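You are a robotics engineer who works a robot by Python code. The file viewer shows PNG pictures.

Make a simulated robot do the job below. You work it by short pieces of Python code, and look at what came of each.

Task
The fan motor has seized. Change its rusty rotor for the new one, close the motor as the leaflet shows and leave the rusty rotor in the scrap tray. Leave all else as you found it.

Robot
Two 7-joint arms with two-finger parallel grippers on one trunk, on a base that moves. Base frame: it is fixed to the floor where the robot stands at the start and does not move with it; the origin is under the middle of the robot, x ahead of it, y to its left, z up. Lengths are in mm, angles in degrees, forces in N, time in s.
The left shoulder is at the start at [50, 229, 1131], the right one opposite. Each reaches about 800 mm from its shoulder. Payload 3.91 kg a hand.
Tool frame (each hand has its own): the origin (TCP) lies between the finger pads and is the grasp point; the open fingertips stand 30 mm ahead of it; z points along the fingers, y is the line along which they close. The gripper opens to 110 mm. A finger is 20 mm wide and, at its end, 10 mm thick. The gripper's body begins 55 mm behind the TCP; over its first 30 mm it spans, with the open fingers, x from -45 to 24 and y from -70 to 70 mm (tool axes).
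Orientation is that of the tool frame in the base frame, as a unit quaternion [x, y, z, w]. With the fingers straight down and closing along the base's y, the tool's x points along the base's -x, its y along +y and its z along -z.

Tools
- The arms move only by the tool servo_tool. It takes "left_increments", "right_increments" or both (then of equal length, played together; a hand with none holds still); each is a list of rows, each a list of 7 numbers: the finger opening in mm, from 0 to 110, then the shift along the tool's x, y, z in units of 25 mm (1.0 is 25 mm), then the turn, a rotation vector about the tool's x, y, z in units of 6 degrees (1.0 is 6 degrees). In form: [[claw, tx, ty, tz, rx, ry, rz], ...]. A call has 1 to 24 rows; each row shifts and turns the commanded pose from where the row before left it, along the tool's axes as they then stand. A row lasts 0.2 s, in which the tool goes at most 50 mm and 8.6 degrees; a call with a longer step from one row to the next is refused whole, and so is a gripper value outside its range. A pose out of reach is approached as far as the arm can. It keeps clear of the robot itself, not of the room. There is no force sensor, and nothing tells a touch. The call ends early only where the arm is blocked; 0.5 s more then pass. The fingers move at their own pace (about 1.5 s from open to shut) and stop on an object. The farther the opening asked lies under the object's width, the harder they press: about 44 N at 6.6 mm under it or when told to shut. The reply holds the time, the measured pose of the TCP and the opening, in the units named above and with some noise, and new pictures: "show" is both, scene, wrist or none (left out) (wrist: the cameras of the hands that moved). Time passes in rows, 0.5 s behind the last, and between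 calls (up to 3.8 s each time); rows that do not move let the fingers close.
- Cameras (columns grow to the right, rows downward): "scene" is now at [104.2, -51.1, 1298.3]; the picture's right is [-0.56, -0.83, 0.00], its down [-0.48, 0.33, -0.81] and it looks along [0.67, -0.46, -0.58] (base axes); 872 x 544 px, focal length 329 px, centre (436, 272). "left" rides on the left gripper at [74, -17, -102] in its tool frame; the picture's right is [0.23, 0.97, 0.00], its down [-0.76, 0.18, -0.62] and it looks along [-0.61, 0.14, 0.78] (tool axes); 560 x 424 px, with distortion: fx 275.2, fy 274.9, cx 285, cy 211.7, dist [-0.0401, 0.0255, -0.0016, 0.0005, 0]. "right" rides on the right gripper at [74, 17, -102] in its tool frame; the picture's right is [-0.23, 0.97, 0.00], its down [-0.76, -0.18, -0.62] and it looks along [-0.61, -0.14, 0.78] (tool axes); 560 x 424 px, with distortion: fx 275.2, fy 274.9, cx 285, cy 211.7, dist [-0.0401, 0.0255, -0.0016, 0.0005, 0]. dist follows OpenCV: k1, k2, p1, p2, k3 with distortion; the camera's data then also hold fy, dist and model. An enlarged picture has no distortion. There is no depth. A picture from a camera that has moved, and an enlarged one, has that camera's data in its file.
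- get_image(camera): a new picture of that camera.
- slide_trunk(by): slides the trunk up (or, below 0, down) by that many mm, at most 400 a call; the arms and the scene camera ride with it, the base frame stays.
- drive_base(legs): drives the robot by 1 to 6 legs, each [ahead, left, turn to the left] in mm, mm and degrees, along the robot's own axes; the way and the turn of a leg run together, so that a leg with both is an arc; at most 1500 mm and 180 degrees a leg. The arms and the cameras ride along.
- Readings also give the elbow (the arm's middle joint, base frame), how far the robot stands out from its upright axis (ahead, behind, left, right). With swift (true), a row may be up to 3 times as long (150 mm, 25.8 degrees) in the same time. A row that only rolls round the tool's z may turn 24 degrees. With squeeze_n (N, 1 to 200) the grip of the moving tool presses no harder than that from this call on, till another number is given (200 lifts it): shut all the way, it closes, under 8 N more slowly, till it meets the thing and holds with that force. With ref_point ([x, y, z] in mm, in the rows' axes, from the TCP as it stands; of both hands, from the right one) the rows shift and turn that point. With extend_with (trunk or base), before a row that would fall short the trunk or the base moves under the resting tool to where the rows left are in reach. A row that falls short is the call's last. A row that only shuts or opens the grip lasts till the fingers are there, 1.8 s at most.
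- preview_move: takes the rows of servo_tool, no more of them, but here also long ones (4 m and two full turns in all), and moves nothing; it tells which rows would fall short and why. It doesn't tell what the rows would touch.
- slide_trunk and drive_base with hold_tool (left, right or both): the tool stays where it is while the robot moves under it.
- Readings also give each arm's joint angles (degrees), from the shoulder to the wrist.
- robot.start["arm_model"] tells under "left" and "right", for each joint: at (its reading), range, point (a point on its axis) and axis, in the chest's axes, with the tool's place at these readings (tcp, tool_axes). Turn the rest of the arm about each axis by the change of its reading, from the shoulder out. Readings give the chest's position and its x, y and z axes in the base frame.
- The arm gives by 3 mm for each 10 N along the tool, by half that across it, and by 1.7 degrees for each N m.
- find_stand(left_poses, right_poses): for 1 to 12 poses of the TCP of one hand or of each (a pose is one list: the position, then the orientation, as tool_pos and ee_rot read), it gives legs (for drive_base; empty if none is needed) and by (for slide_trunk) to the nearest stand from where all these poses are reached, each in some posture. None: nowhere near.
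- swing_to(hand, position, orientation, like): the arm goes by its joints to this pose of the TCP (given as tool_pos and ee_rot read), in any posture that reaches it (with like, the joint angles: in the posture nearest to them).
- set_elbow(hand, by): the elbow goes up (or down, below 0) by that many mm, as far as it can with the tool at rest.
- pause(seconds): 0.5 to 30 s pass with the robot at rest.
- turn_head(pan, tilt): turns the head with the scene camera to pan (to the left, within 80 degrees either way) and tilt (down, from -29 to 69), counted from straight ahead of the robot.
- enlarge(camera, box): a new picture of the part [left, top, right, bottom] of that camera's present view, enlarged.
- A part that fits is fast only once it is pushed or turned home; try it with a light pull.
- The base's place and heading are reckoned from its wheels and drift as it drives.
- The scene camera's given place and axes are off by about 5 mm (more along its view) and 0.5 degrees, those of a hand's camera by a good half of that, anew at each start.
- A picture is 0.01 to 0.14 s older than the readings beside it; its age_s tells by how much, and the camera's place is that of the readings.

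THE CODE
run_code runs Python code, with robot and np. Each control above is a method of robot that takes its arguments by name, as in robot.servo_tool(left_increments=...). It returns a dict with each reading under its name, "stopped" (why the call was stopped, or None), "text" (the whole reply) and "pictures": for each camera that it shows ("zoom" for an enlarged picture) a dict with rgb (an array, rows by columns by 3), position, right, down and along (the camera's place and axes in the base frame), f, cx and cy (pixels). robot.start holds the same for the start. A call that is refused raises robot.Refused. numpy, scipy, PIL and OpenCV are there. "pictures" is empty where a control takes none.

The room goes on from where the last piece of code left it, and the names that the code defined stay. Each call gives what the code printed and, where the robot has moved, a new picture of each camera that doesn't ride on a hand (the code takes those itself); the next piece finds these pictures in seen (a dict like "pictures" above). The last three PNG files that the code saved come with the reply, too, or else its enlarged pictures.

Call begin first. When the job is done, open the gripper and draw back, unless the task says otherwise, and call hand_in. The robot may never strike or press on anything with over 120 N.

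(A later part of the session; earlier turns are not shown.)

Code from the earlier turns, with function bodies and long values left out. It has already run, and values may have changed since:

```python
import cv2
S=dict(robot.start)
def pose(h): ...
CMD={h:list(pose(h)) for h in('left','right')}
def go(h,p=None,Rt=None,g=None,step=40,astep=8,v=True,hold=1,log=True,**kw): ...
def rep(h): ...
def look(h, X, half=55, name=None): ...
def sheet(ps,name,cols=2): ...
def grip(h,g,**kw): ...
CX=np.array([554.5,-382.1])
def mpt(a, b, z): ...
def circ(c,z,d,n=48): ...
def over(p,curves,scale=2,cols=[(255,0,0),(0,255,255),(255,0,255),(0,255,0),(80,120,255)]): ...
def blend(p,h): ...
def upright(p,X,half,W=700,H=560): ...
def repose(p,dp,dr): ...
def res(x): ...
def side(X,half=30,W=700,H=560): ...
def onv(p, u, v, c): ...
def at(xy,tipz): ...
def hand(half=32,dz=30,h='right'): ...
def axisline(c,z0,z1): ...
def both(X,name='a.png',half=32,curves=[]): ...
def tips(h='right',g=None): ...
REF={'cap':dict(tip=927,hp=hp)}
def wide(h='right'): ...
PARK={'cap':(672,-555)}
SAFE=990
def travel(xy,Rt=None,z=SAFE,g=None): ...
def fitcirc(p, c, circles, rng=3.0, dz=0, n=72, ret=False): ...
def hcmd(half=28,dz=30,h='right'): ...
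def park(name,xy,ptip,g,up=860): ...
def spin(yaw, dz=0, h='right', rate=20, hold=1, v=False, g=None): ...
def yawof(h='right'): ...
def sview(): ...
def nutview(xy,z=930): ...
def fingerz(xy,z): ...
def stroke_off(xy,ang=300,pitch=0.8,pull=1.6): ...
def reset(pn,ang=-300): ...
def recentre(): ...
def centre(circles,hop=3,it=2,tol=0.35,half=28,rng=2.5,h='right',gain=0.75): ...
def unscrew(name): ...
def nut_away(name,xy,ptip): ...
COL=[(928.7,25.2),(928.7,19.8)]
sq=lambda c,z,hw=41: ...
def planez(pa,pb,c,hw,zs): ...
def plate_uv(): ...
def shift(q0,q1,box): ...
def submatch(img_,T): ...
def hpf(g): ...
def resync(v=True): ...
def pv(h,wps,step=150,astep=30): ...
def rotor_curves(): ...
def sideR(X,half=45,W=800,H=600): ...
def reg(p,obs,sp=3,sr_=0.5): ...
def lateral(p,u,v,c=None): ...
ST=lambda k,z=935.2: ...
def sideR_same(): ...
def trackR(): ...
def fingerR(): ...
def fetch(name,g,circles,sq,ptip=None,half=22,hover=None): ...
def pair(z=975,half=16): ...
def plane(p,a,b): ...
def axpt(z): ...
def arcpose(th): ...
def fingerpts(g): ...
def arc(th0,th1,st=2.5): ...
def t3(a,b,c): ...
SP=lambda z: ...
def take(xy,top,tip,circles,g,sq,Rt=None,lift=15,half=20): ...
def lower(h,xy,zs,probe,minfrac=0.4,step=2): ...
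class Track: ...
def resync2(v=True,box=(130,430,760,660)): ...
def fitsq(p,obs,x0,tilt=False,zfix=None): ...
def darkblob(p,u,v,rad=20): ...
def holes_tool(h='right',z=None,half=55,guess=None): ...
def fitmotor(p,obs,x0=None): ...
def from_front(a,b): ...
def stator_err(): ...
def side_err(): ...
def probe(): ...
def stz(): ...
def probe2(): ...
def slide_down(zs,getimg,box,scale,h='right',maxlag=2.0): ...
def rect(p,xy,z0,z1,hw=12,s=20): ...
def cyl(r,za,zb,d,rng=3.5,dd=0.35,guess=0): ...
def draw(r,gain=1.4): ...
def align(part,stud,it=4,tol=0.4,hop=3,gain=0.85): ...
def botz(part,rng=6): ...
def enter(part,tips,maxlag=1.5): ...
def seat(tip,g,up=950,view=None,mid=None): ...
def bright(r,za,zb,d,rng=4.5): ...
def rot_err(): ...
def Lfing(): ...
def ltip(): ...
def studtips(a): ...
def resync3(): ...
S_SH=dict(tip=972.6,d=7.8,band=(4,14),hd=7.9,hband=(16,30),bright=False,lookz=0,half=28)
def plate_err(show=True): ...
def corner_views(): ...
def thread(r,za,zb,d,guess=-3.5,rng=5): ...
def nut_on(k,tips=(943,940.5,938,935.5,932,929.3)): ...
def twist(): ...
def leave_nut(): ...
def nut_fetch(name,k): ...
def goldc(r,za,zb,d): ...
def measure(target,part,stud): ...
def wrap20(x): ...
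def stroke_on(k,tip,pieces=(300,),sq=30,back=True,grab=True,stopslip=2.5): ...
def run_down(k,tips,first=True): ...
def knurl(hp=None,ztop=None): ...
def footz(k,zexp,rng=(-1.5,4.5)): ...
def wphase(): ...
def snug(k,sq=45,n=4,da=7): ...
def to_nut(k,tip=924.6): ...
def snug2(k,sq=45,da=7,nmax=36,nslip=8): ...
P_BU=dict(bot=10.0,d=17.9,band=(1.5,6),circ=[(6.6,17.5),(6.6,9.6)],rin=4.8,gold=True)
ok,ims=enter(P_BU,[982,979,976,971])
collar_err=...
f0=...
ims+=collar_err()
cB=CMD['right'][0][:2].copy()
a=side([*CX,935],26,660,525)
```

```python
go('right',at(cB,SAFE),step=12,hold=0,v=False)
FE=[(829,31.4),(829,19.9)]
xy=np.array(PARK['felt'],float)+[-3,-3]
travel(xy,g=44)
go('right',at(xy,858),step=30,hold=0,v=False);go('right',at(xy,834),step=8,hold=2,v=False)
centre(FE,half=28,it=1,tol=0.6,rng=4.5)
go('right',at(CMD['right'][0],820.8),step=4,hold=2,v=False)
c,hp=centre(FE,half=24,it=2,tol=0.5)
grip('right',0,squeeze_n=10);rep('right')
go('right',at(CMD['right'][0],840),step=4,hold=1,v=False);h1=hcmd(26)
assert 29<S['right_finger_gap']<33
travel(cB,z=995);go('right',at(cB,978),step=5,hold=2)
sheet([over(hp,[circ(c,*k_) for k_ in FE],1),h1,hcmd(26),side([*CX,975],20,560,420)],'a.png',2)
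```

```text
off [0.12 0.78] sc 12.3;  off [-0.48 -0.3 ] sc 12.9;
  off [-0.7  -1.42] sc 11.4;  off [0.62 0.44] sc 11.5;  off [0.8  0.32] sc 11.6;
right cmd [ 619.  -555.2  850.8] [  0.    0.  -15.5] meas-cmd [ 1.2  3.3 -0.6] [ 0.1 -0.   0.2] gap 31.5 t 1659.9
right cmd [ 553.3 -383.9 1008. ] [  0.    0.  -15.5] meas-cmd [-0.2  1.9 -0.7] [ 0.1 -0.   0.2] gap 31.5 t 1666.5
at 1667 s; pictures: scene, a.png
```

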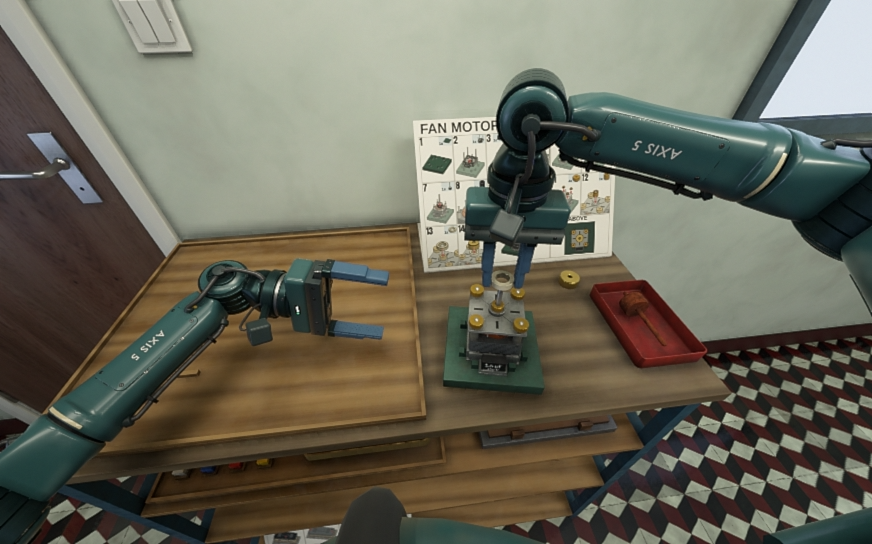

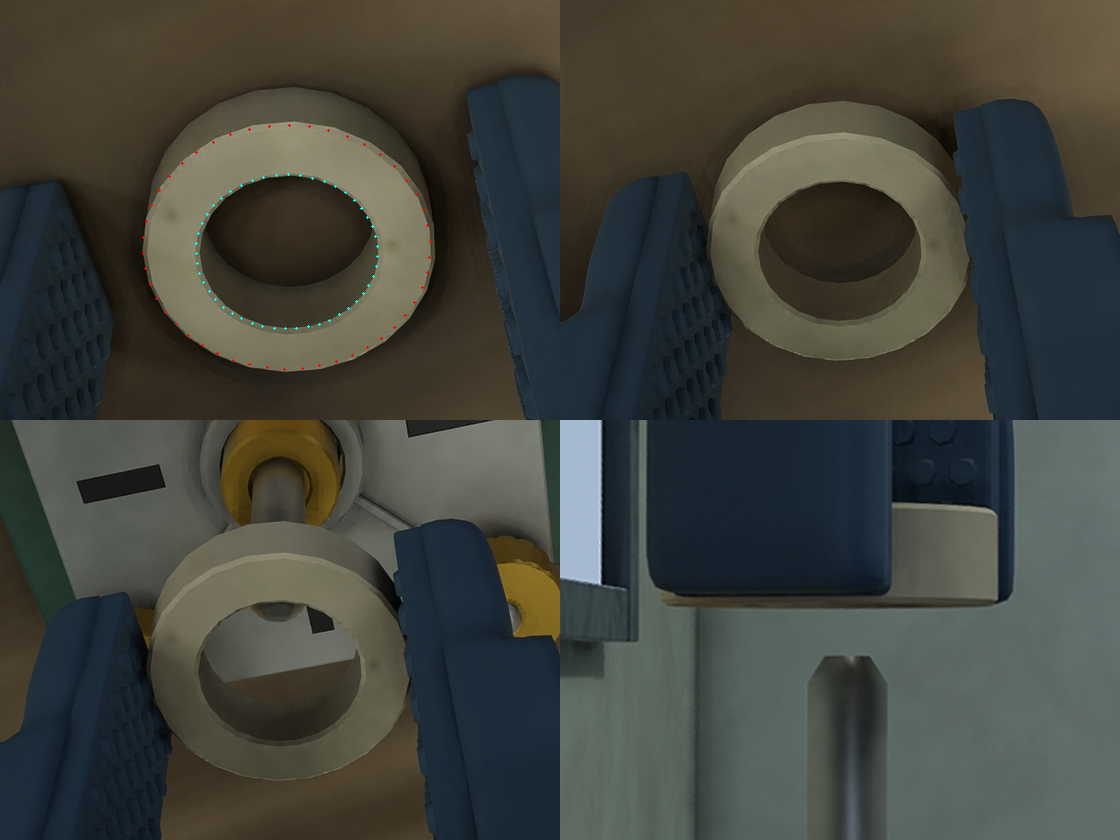

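```python
cF=cB+[-1.1,0]
go('right',at(cF,946),step=5,hold=0,v=False);go('right',at(cF,940),step=3,hold=2)
def felt_err():
    p=CMD['right'][0];xy=p[:2].copy();tip=p[2]-30
    sv=side([*xy,936],20,860,560);r1=rect(sv,xy,920,952,24,14)
    hp=look('right',[*xy,938],26);c=fitcirc(hp,xy,[(tip+8.6,31.4),(tip+8.6,19.9)]);cc=fitcirc(hp,xy,[(936.9,17.4),(936.9,9.6)],rng=3)
    print('hand: felt',np.round(c-xy,2),'bush',np.round(cc-xy,2))
    return [draw(r1),over(hp,[circ(c,tip+8.6,31.4),circ(c,tip,19.6),circ(cc,936.9,17.4),circ(cc,936.9,9.6)],1.5)]
sheet(felt_err(),'a.png')
```

```text
right cmd [ 552.2 -383.9  970. ] [  0.    0.  -15.5] meas-cmd [ 1.5  2.2 -0.7] [ 0.1 -0.   0.2] gap 31.5 t 1669.6
hand: felt [ 0.54 -0.18] bush [3.06 0.72]
at 1670 s; pictures: scene, a.png
```

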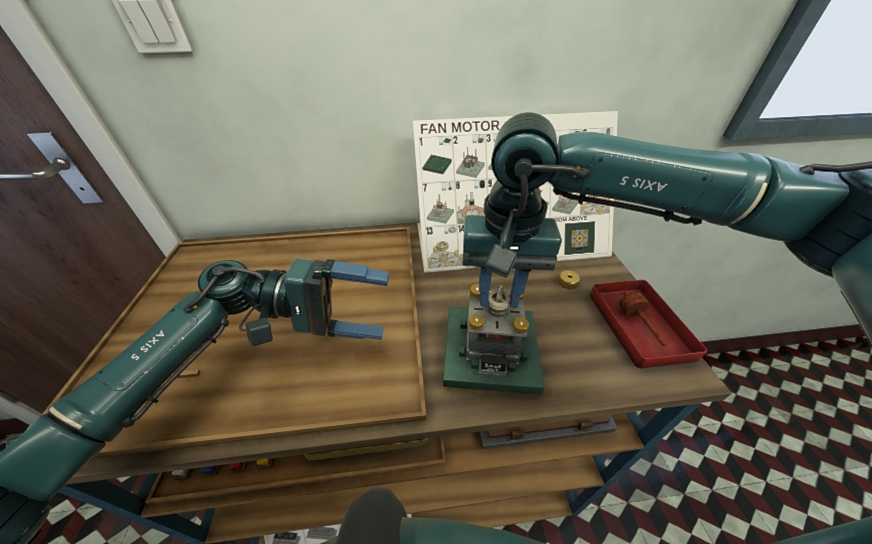

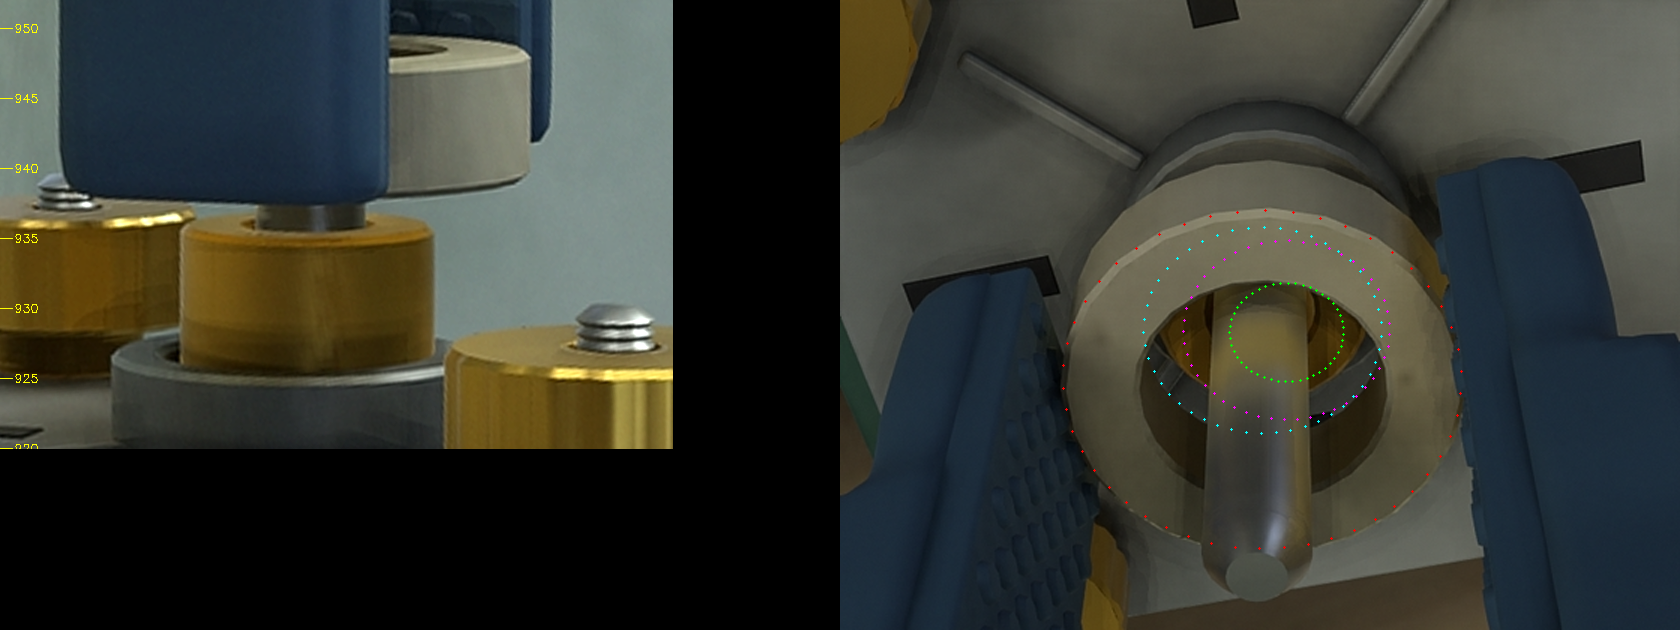

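```python
f0=None;cF=cF+[0,-0.15]
for z in (937.5,935,932,929.5,928.3):
    go('right',at(cF,z),step=2,hold=1,v=False);f,q=fingerz(CX+[6,0],z);f0=f-z if f0 is None else f0
    print(z,round(f-z,1),np.round(pose('right')[0]-CMD['right'][0],1))
    if f-z-f0>1.3: break
sheet(felt_err(),'a.png')
```

```text
937.5 -2.5 [1.3 1.9 1.4]
935 -2.8 [1.7 3.7 0.9]
932 -4.0 [ 0.7  3.6 -0.2]
929.5 -4.4 [ 1.2  3.6 -1. ]
928.3 -4.2 [-0.6  2.8 -0.2]
hand: felt [ 0.54 -0.12] bush [ 0.72 -0.72]
at 1673 s; pictures: scene, a.png
```

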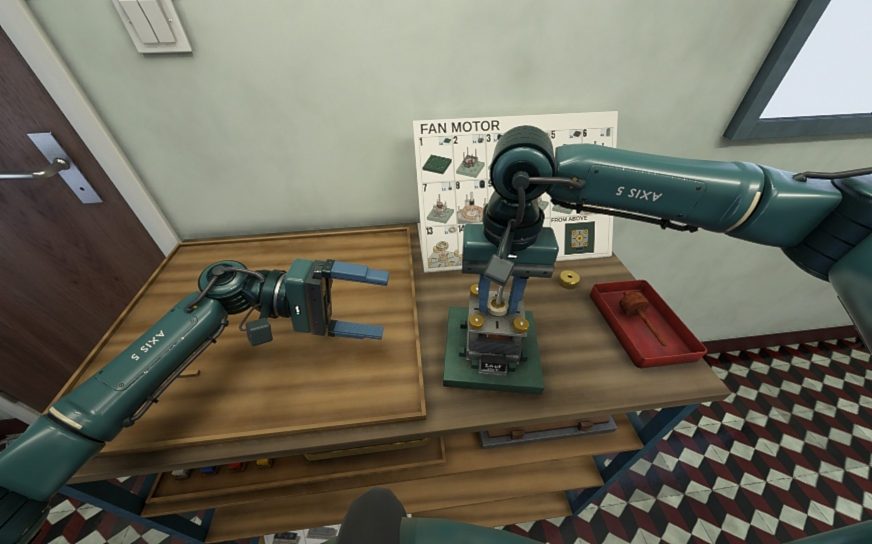

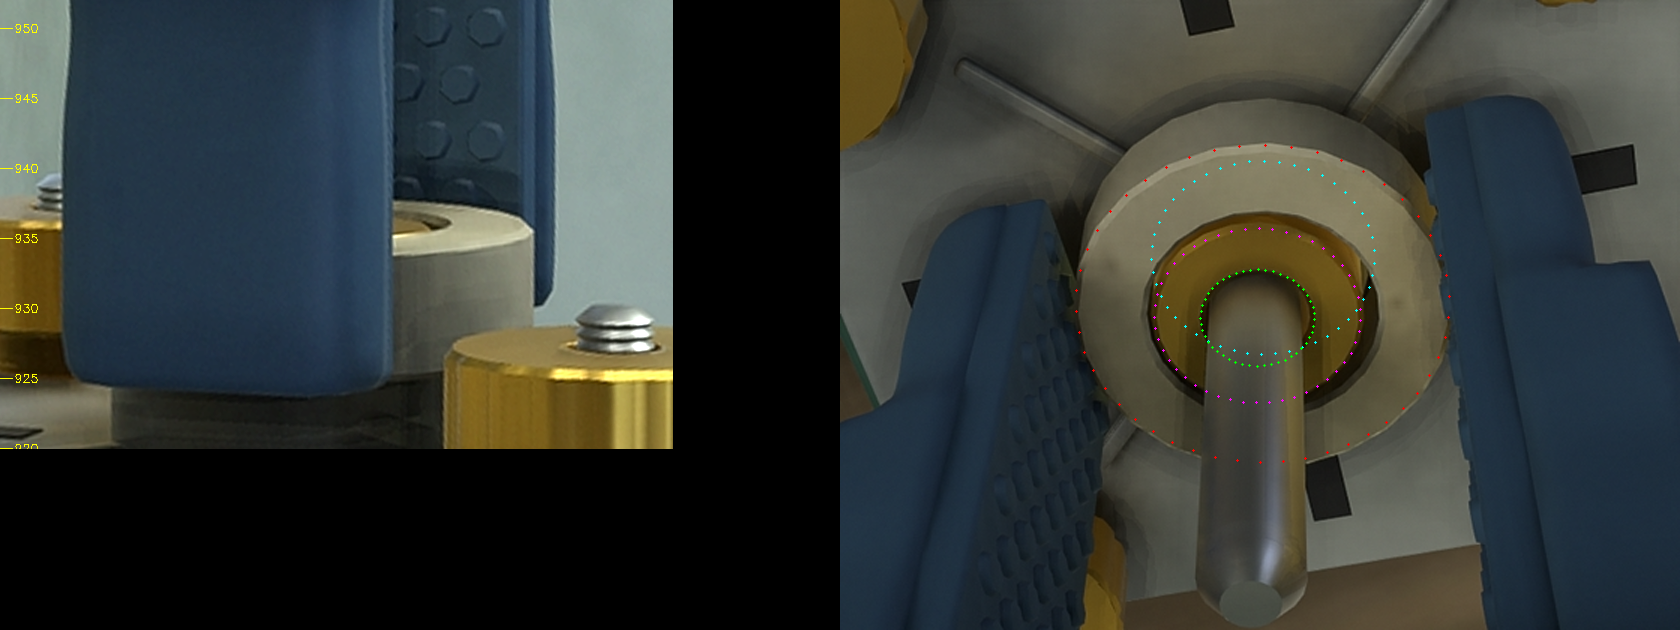

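```python
grip('right',40)
go('right',at(cF,945),step=4,hold=1,v=False)
a=side([*CX,935],26,660,525)
go('right',at(cF,SAFE),step=12,hold=0,v=False)
xy=np.array([679.3,-587.6])+[-1,-2]
travel(xy,g=50)
go('right',at(xy,865),step=30,hold=0,v=False);go('right',at(xy,846),step=8,hold=2)
hp=look('right',[*xy,835],32)
for d in (35,35.5,36,36.5):
    c,s_=fitcirc(hp,xy,[(838.8,d),(838.8,10.5)],rng=6,ret=True);print(d,np.round(c,2),round(s_,2))
sheet([a,REF['felt_side'],over(hp,[circ(c,838.8,36),circ(c,838.8,10.5)],1.15),REF['cap']['park']],'a.png',2)
```

```text
right cmd [ 678.3 -589.6  876. ] [  0.    0.  -15.5] meas-cmd [ 1.7  2.6 -0.7] [ 0.1 -0.   0.1] gap 50.4 t 1680.8
35 [ 680.28 -590.98] 6.92
35.5 [ 680.22 -591.04] 7.35
36 [ 680.34 -591.04] 8.26
36.5 [ 680.7  -590.74] 9.77
at 1681 s; pictures: scene, a.png
```

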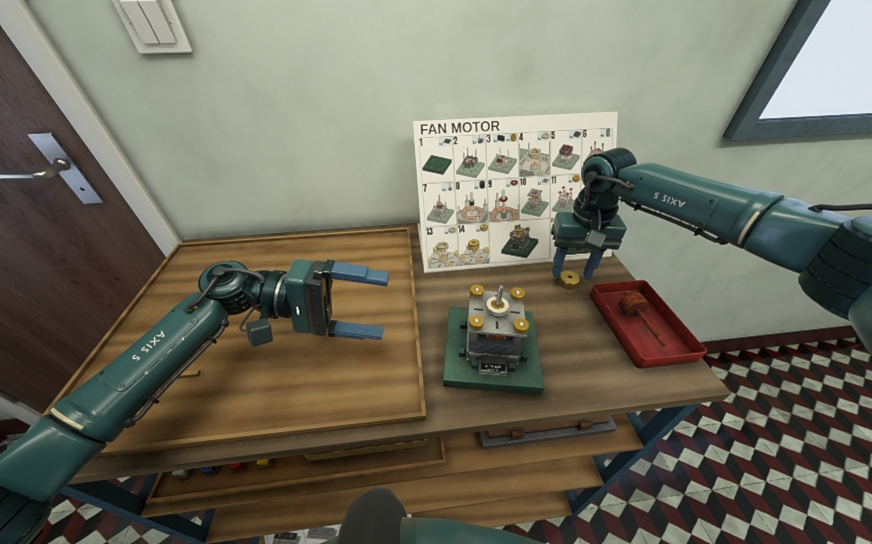

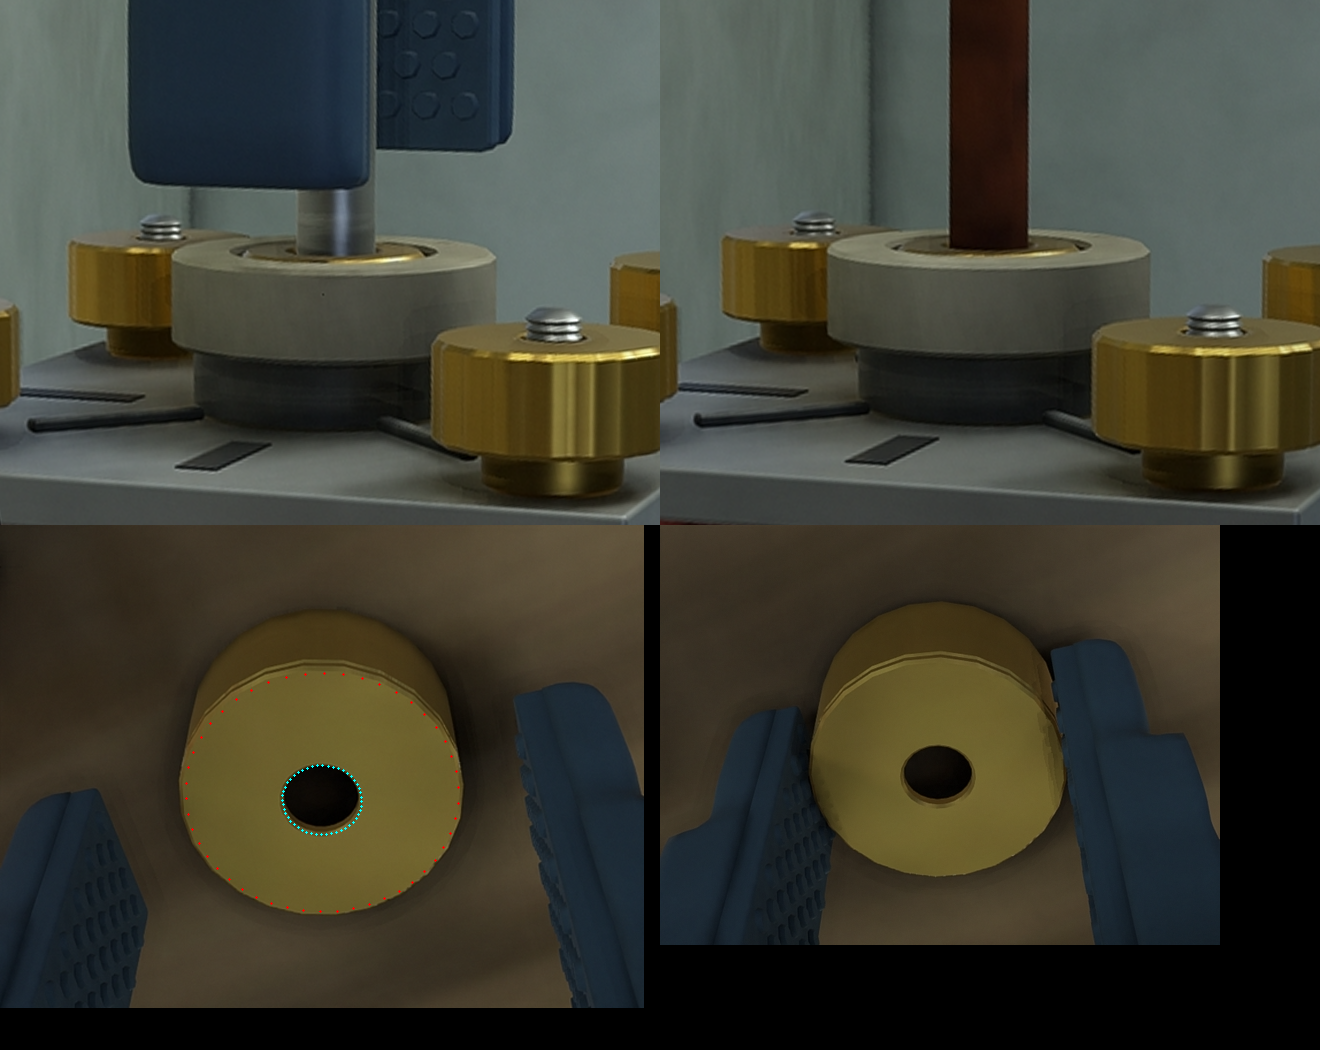

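```python
CA=[(839.3,36.5),(839.3,10.6)]
go('right',at(c,843),step=4,hold=1,v=False)
go('right',at(c,828),step=4,hold=2,v=False)
c,hp=centre(CA,half=27,it=2,tol=0.5)
grip('right',0,squeeze_n=20);rep('right')
go('right',at(CMD['right'][0],846),step=4,hold=1,v=False);h1=hcmd(28)
assert 34<S['right_finger_gap']<38.5
cC=cB+[-0.9,0]
travel(cC,z=1000);go('right',at(cC,986),step=4,hold=2)
P_CA=dict(bot=7.8,d=37.2,band=(1.5,5),circ=[(11.3,36.5),(11.3,10.6)],rin=6,gold=False,hw=25,hw2=22,g=-2)
S_SC=dict(S_SH,hband=(29,36),half=34,rng=2.5)
e,ims=measure(None,P_CA,S_SC)
sheet([h1,ims[0],cv2.resize(ims[1],None,fx=.6,fy=.6)],'a.png',2)
```

```text
off [ 0.26 -0.82] sc 9.5;  off [ 0.26 -0.76] sc 10.0;  off [0.44 0.26] sc 9.8;
right cmd [ 681.1 -591.9  858. ] [  0.    0.  -15.5] meas-cmd [ 1.4  3.2 -1.2] [ 0.1 -0.   0.2] gap 36.5 t 1686.7
right cmd [ 552.4 -383.9 1016. ] [  0.    0.  -15.5] meas-cmd [1.9 2.4 0.2] [ 0.1 -0.   0.2] gap 36.5 t 1693.0
  side -3.35 -1.55 hand 0.22 0.7 -> move [-1.82  0.48]
at 1693 s; pictures: scene, a.png
```

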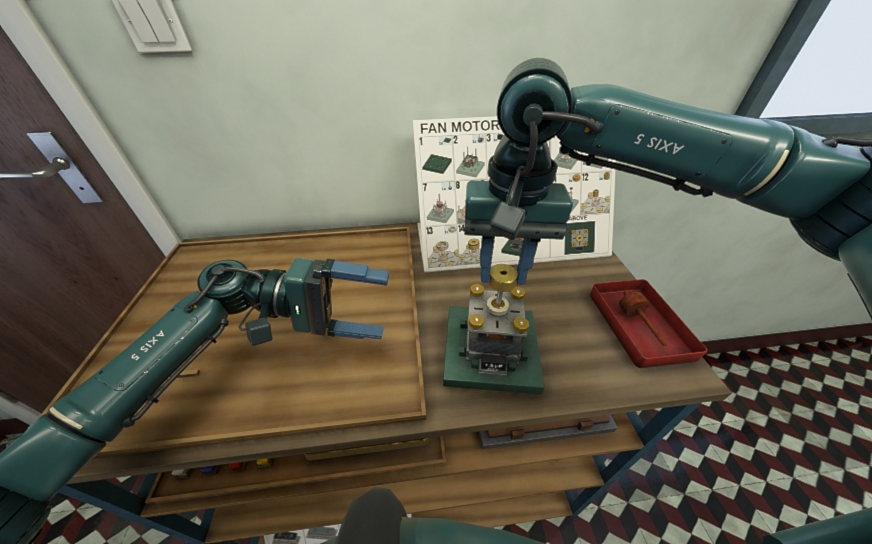

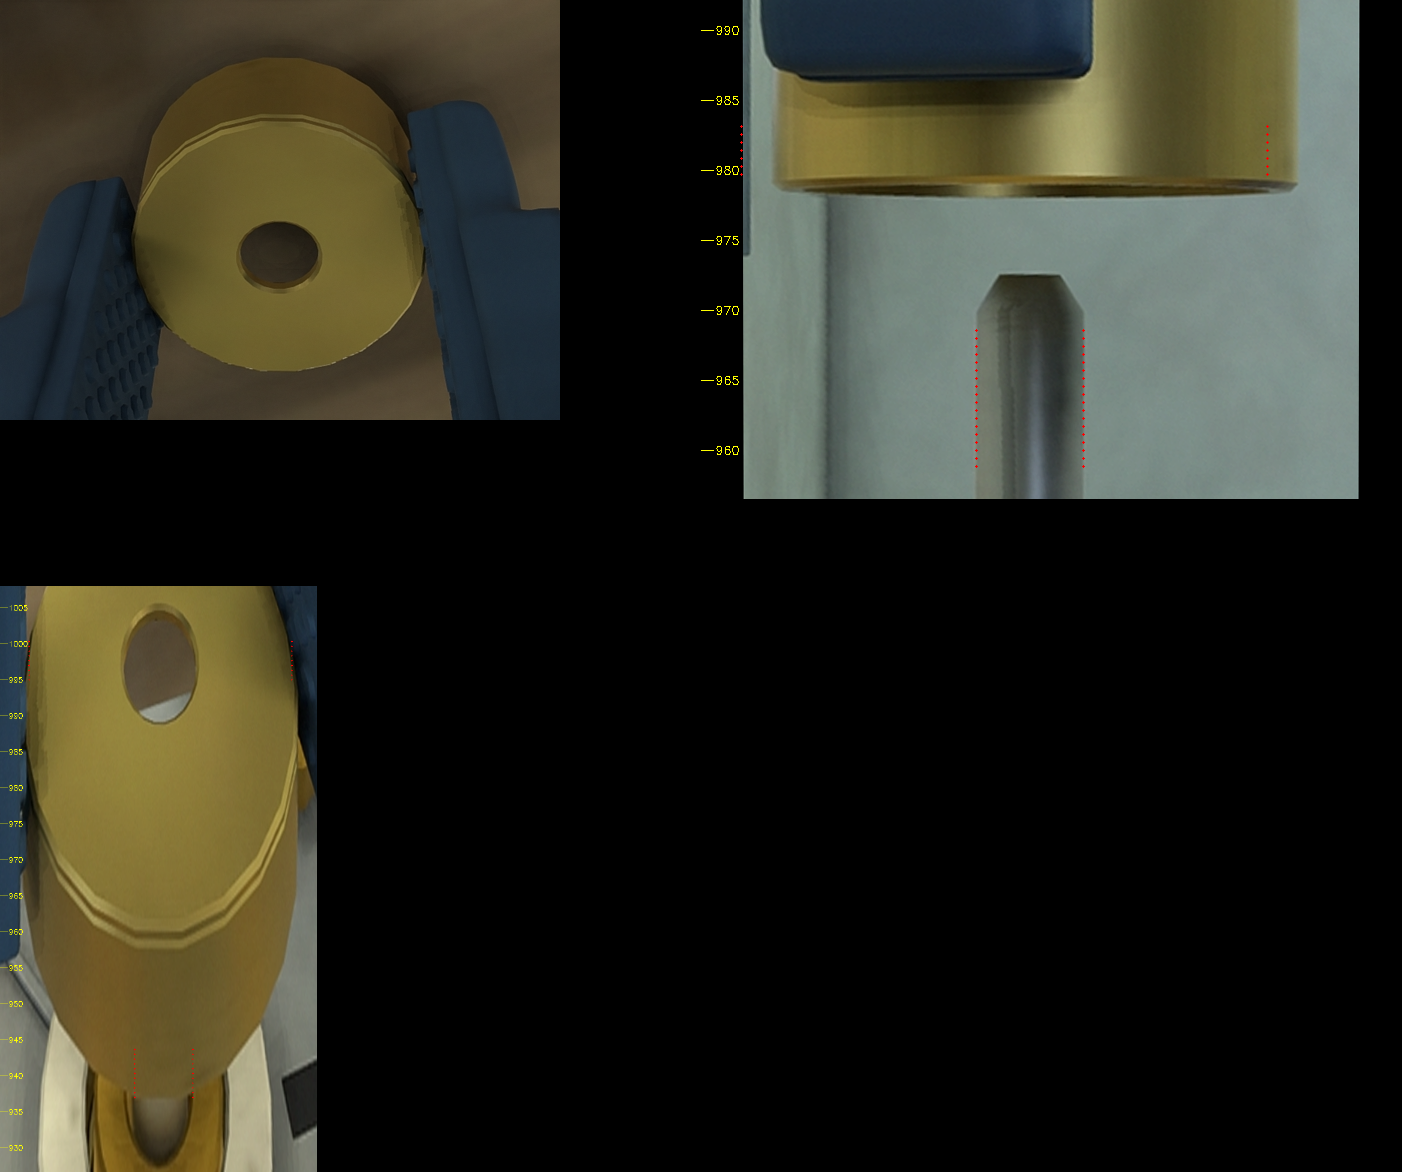

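```python
cC=cC+[0.4,0.1]
go('right',at(cC,965.5),step=4,hold=2)
h1=hcmd(14,20);s1=side([*CX,960],20,700,420)
sheet([h1,s1],'a.png')
```

```text
right cmd [ 552.8 -383.8  995.5] [  0.    0.  -15.5] meas-cmd [ 1.1  3.7 -0.5] [ 0.1 -0.   0.2] gap 36.5 t 1694.7
at 1695 s; pictures: scene, a.png
```

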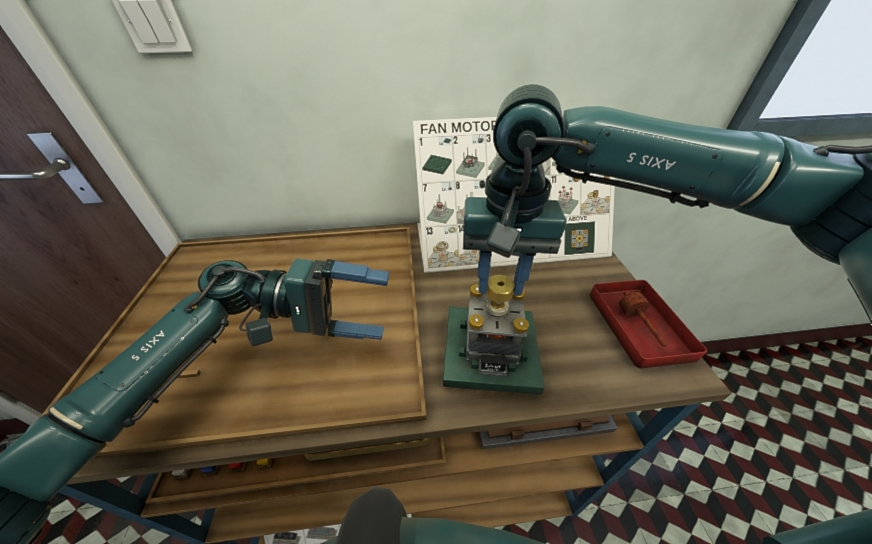

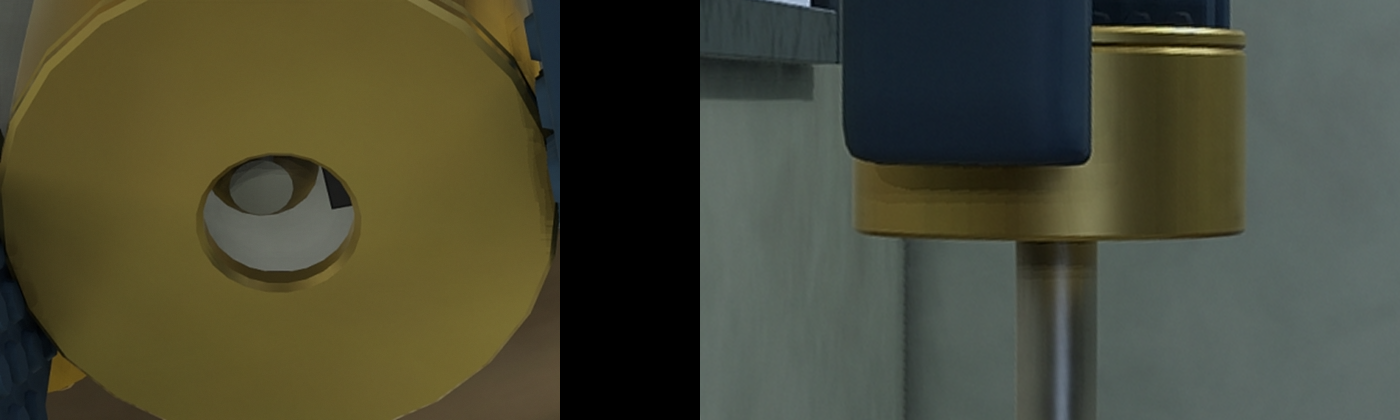

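```python
cC=cC+[-0.3,-0.6]
go('right',at(cC,958),step=2,hold=1);h1=hcmd(14,20)
e=pose('right')[0]-CMD['right'][0]
if e[2]<2.5: go('right',at(cC,946.5),step=3,hold=2)
def cap_views():
    p=CMD['right'][0];xy=p[:2].copy()
    sv=side([*xy,936],20,940,600);r1=rect(sv,xy,916,954,26,14)
    hp=look('right',[*xy,936],30);r2=rect(hp,xy,880,965,24,7)
    return [draw(r1),draw(r2),hp]
sheet([h1]+cap_views(),'a.png',2)
```

```text
right cmd [ 552.5 -384.4  988. ] [  0.    0.  -15.5] meas-cmd [ 0.3  2.3 -0.6] [ 0.1 -0.   0.2] gap 36.5 t 1695.8
right cmd [ 552.5 -384.4  976.5] [  0.    0.  -15.5] meas-cmd [ 1.1  1.6 -0.1] [ 0.1 -0.   0.1] gap 36.5 t 1697.1
at 1697 s; pictures: scene, a.png
```

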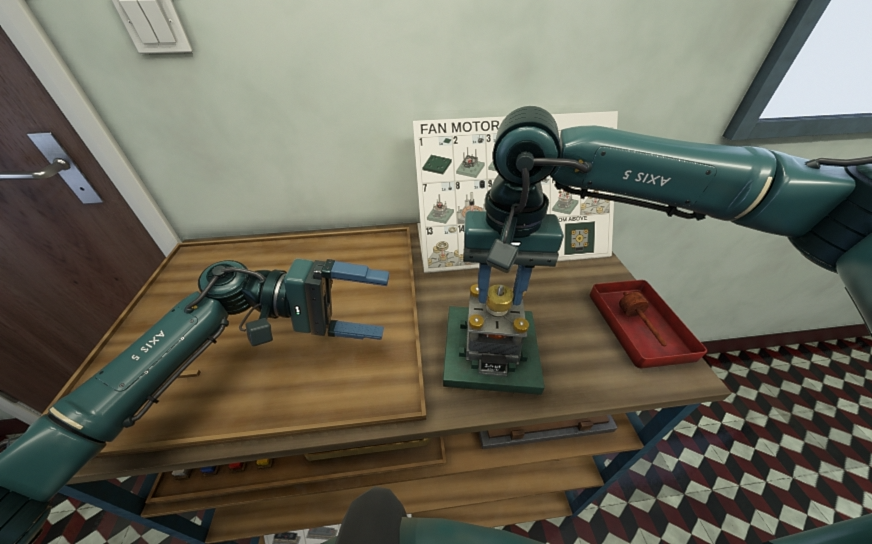

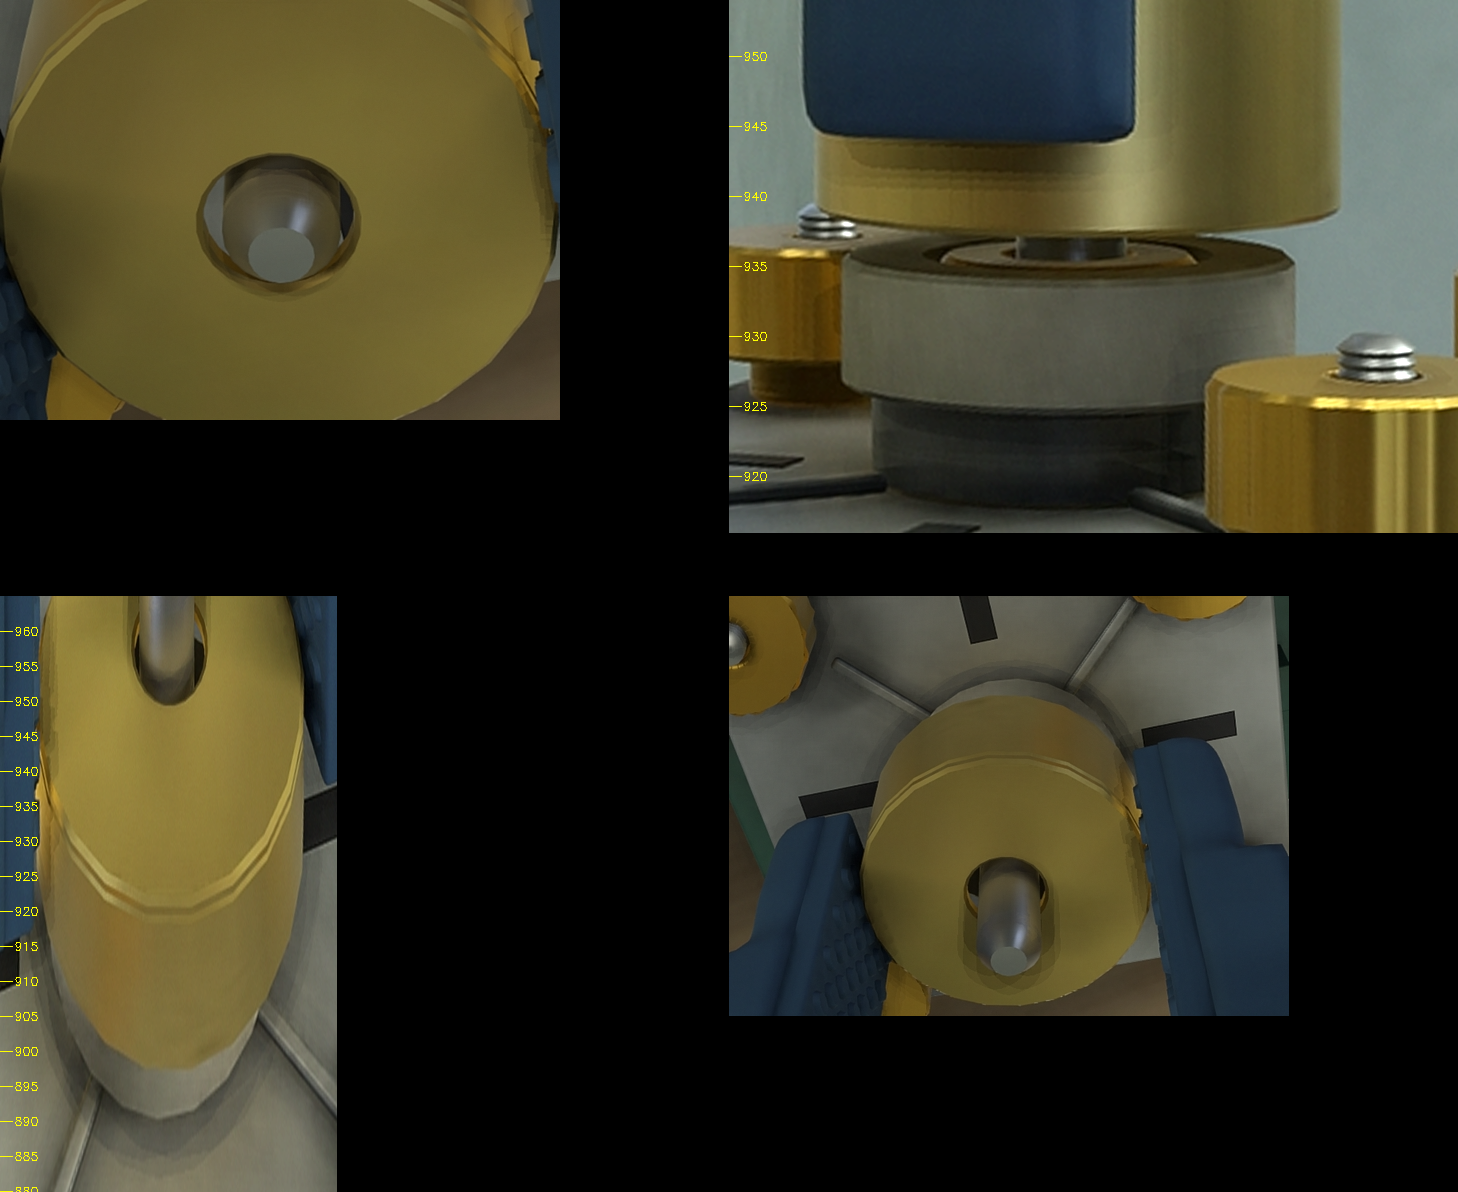

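```python
cC=cC+[0.5,0.7]
go('right',at(cC,946),v=False,hold=2);v0=cap_views()
f0=None
for z in (945.5,943,940.5,937,933,930):
    go('right',at(cC,z),step=2,hold=1,v=False);f,q=fingerz(CX+[7,0],z-2);f0=f-z if f0 is None else f0
    print(z,round(f-z,1),np.round(pose('right')[0]-CMD['right'][0],1))
    if f-z-f0>1.3: break
sheet(v0[:2]+cap_views()[::2],'a.png',2)
```

```text
945.5 -2.7 [ 0.8  3.3 -1.2]
943 -2.9 [-0.2  1.2  0. ]
940.5 -3.6 [ 0.5  1.8 -1.4]
937 -4.5 [-0.1  3.4 -1. ]
933 -5.2 [-0.3  2.8 -1.8]
930 -5.1 [ 0.5  1.6 -1.3]
at 1702 s; pictures: scene, a.png
```

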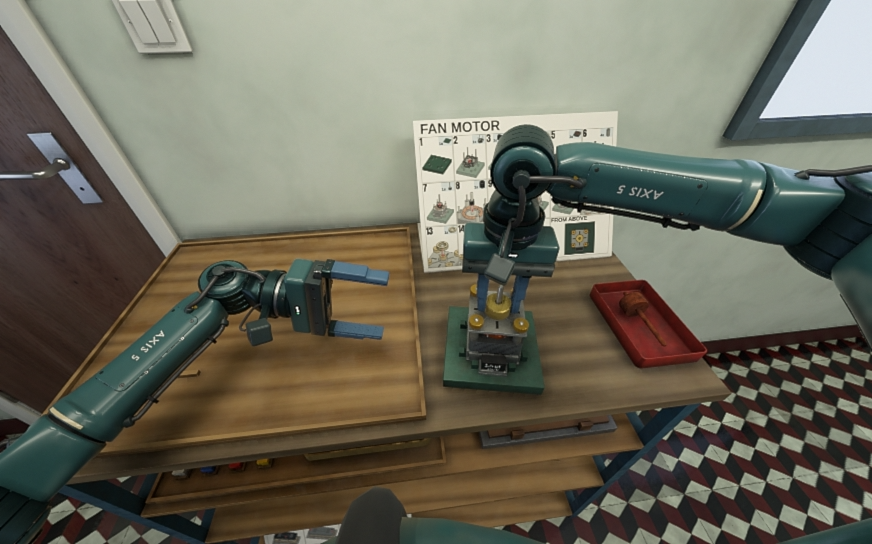

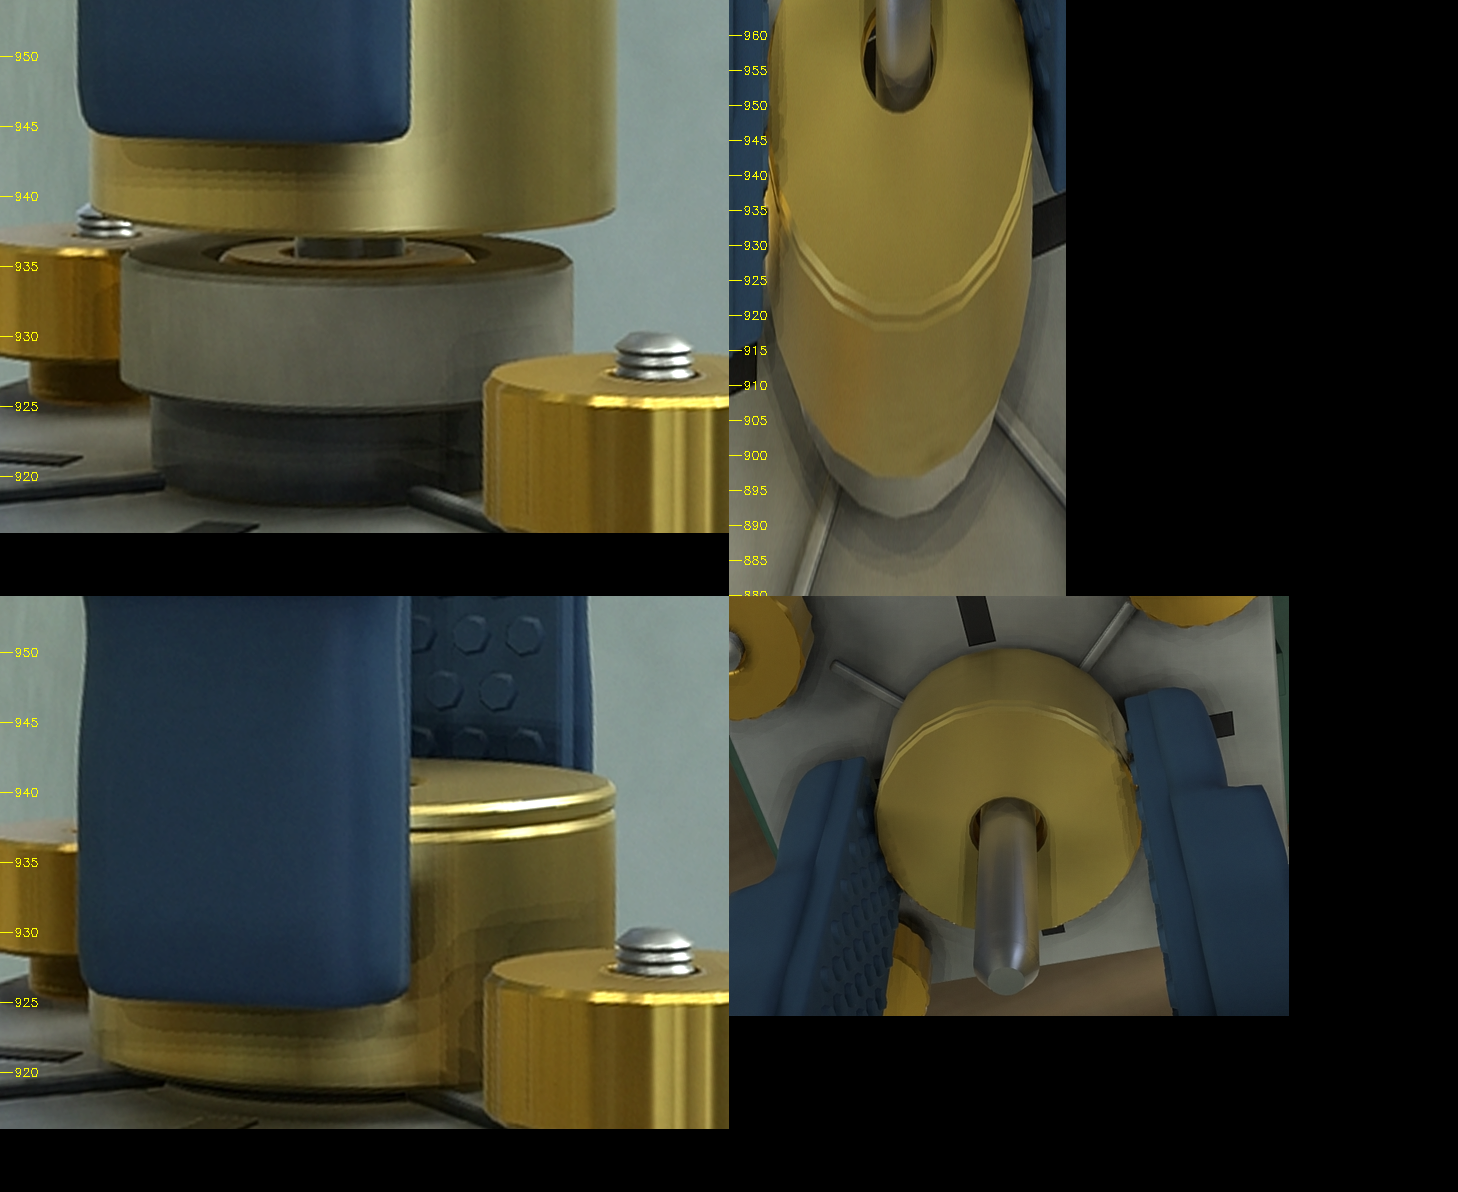

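```python
for z in (928.5,927.3,926,925):
    go('right',at(cC,z),step=1.5,hold=1,v=False);f,q=fingerz(CX+[7,0],925)
    print(z,round(f,2),np.round(pose('right')[0]-CMD['right'][0],1))
go('right',at(cC,927.5),step=1.5,hold=1,v=False)
grip('right',47)
go('right',at(cC,948),step=4,hold=1,v=False)
a=side([*CX,930],30,900,600)
sheet([a,hcmd(40,45),REF['cap']['hp']],'a.png',2)
```

```text
928.5 922.9 [ 0.7  2.  -0.1]
927.3 922.84 [0.7 2.  1.1]
926 922.78 [0.7 2.  2.4]
925 922.66 [0.7 2.  3.4]
at 1707 s; pictures: scene, a.png
```

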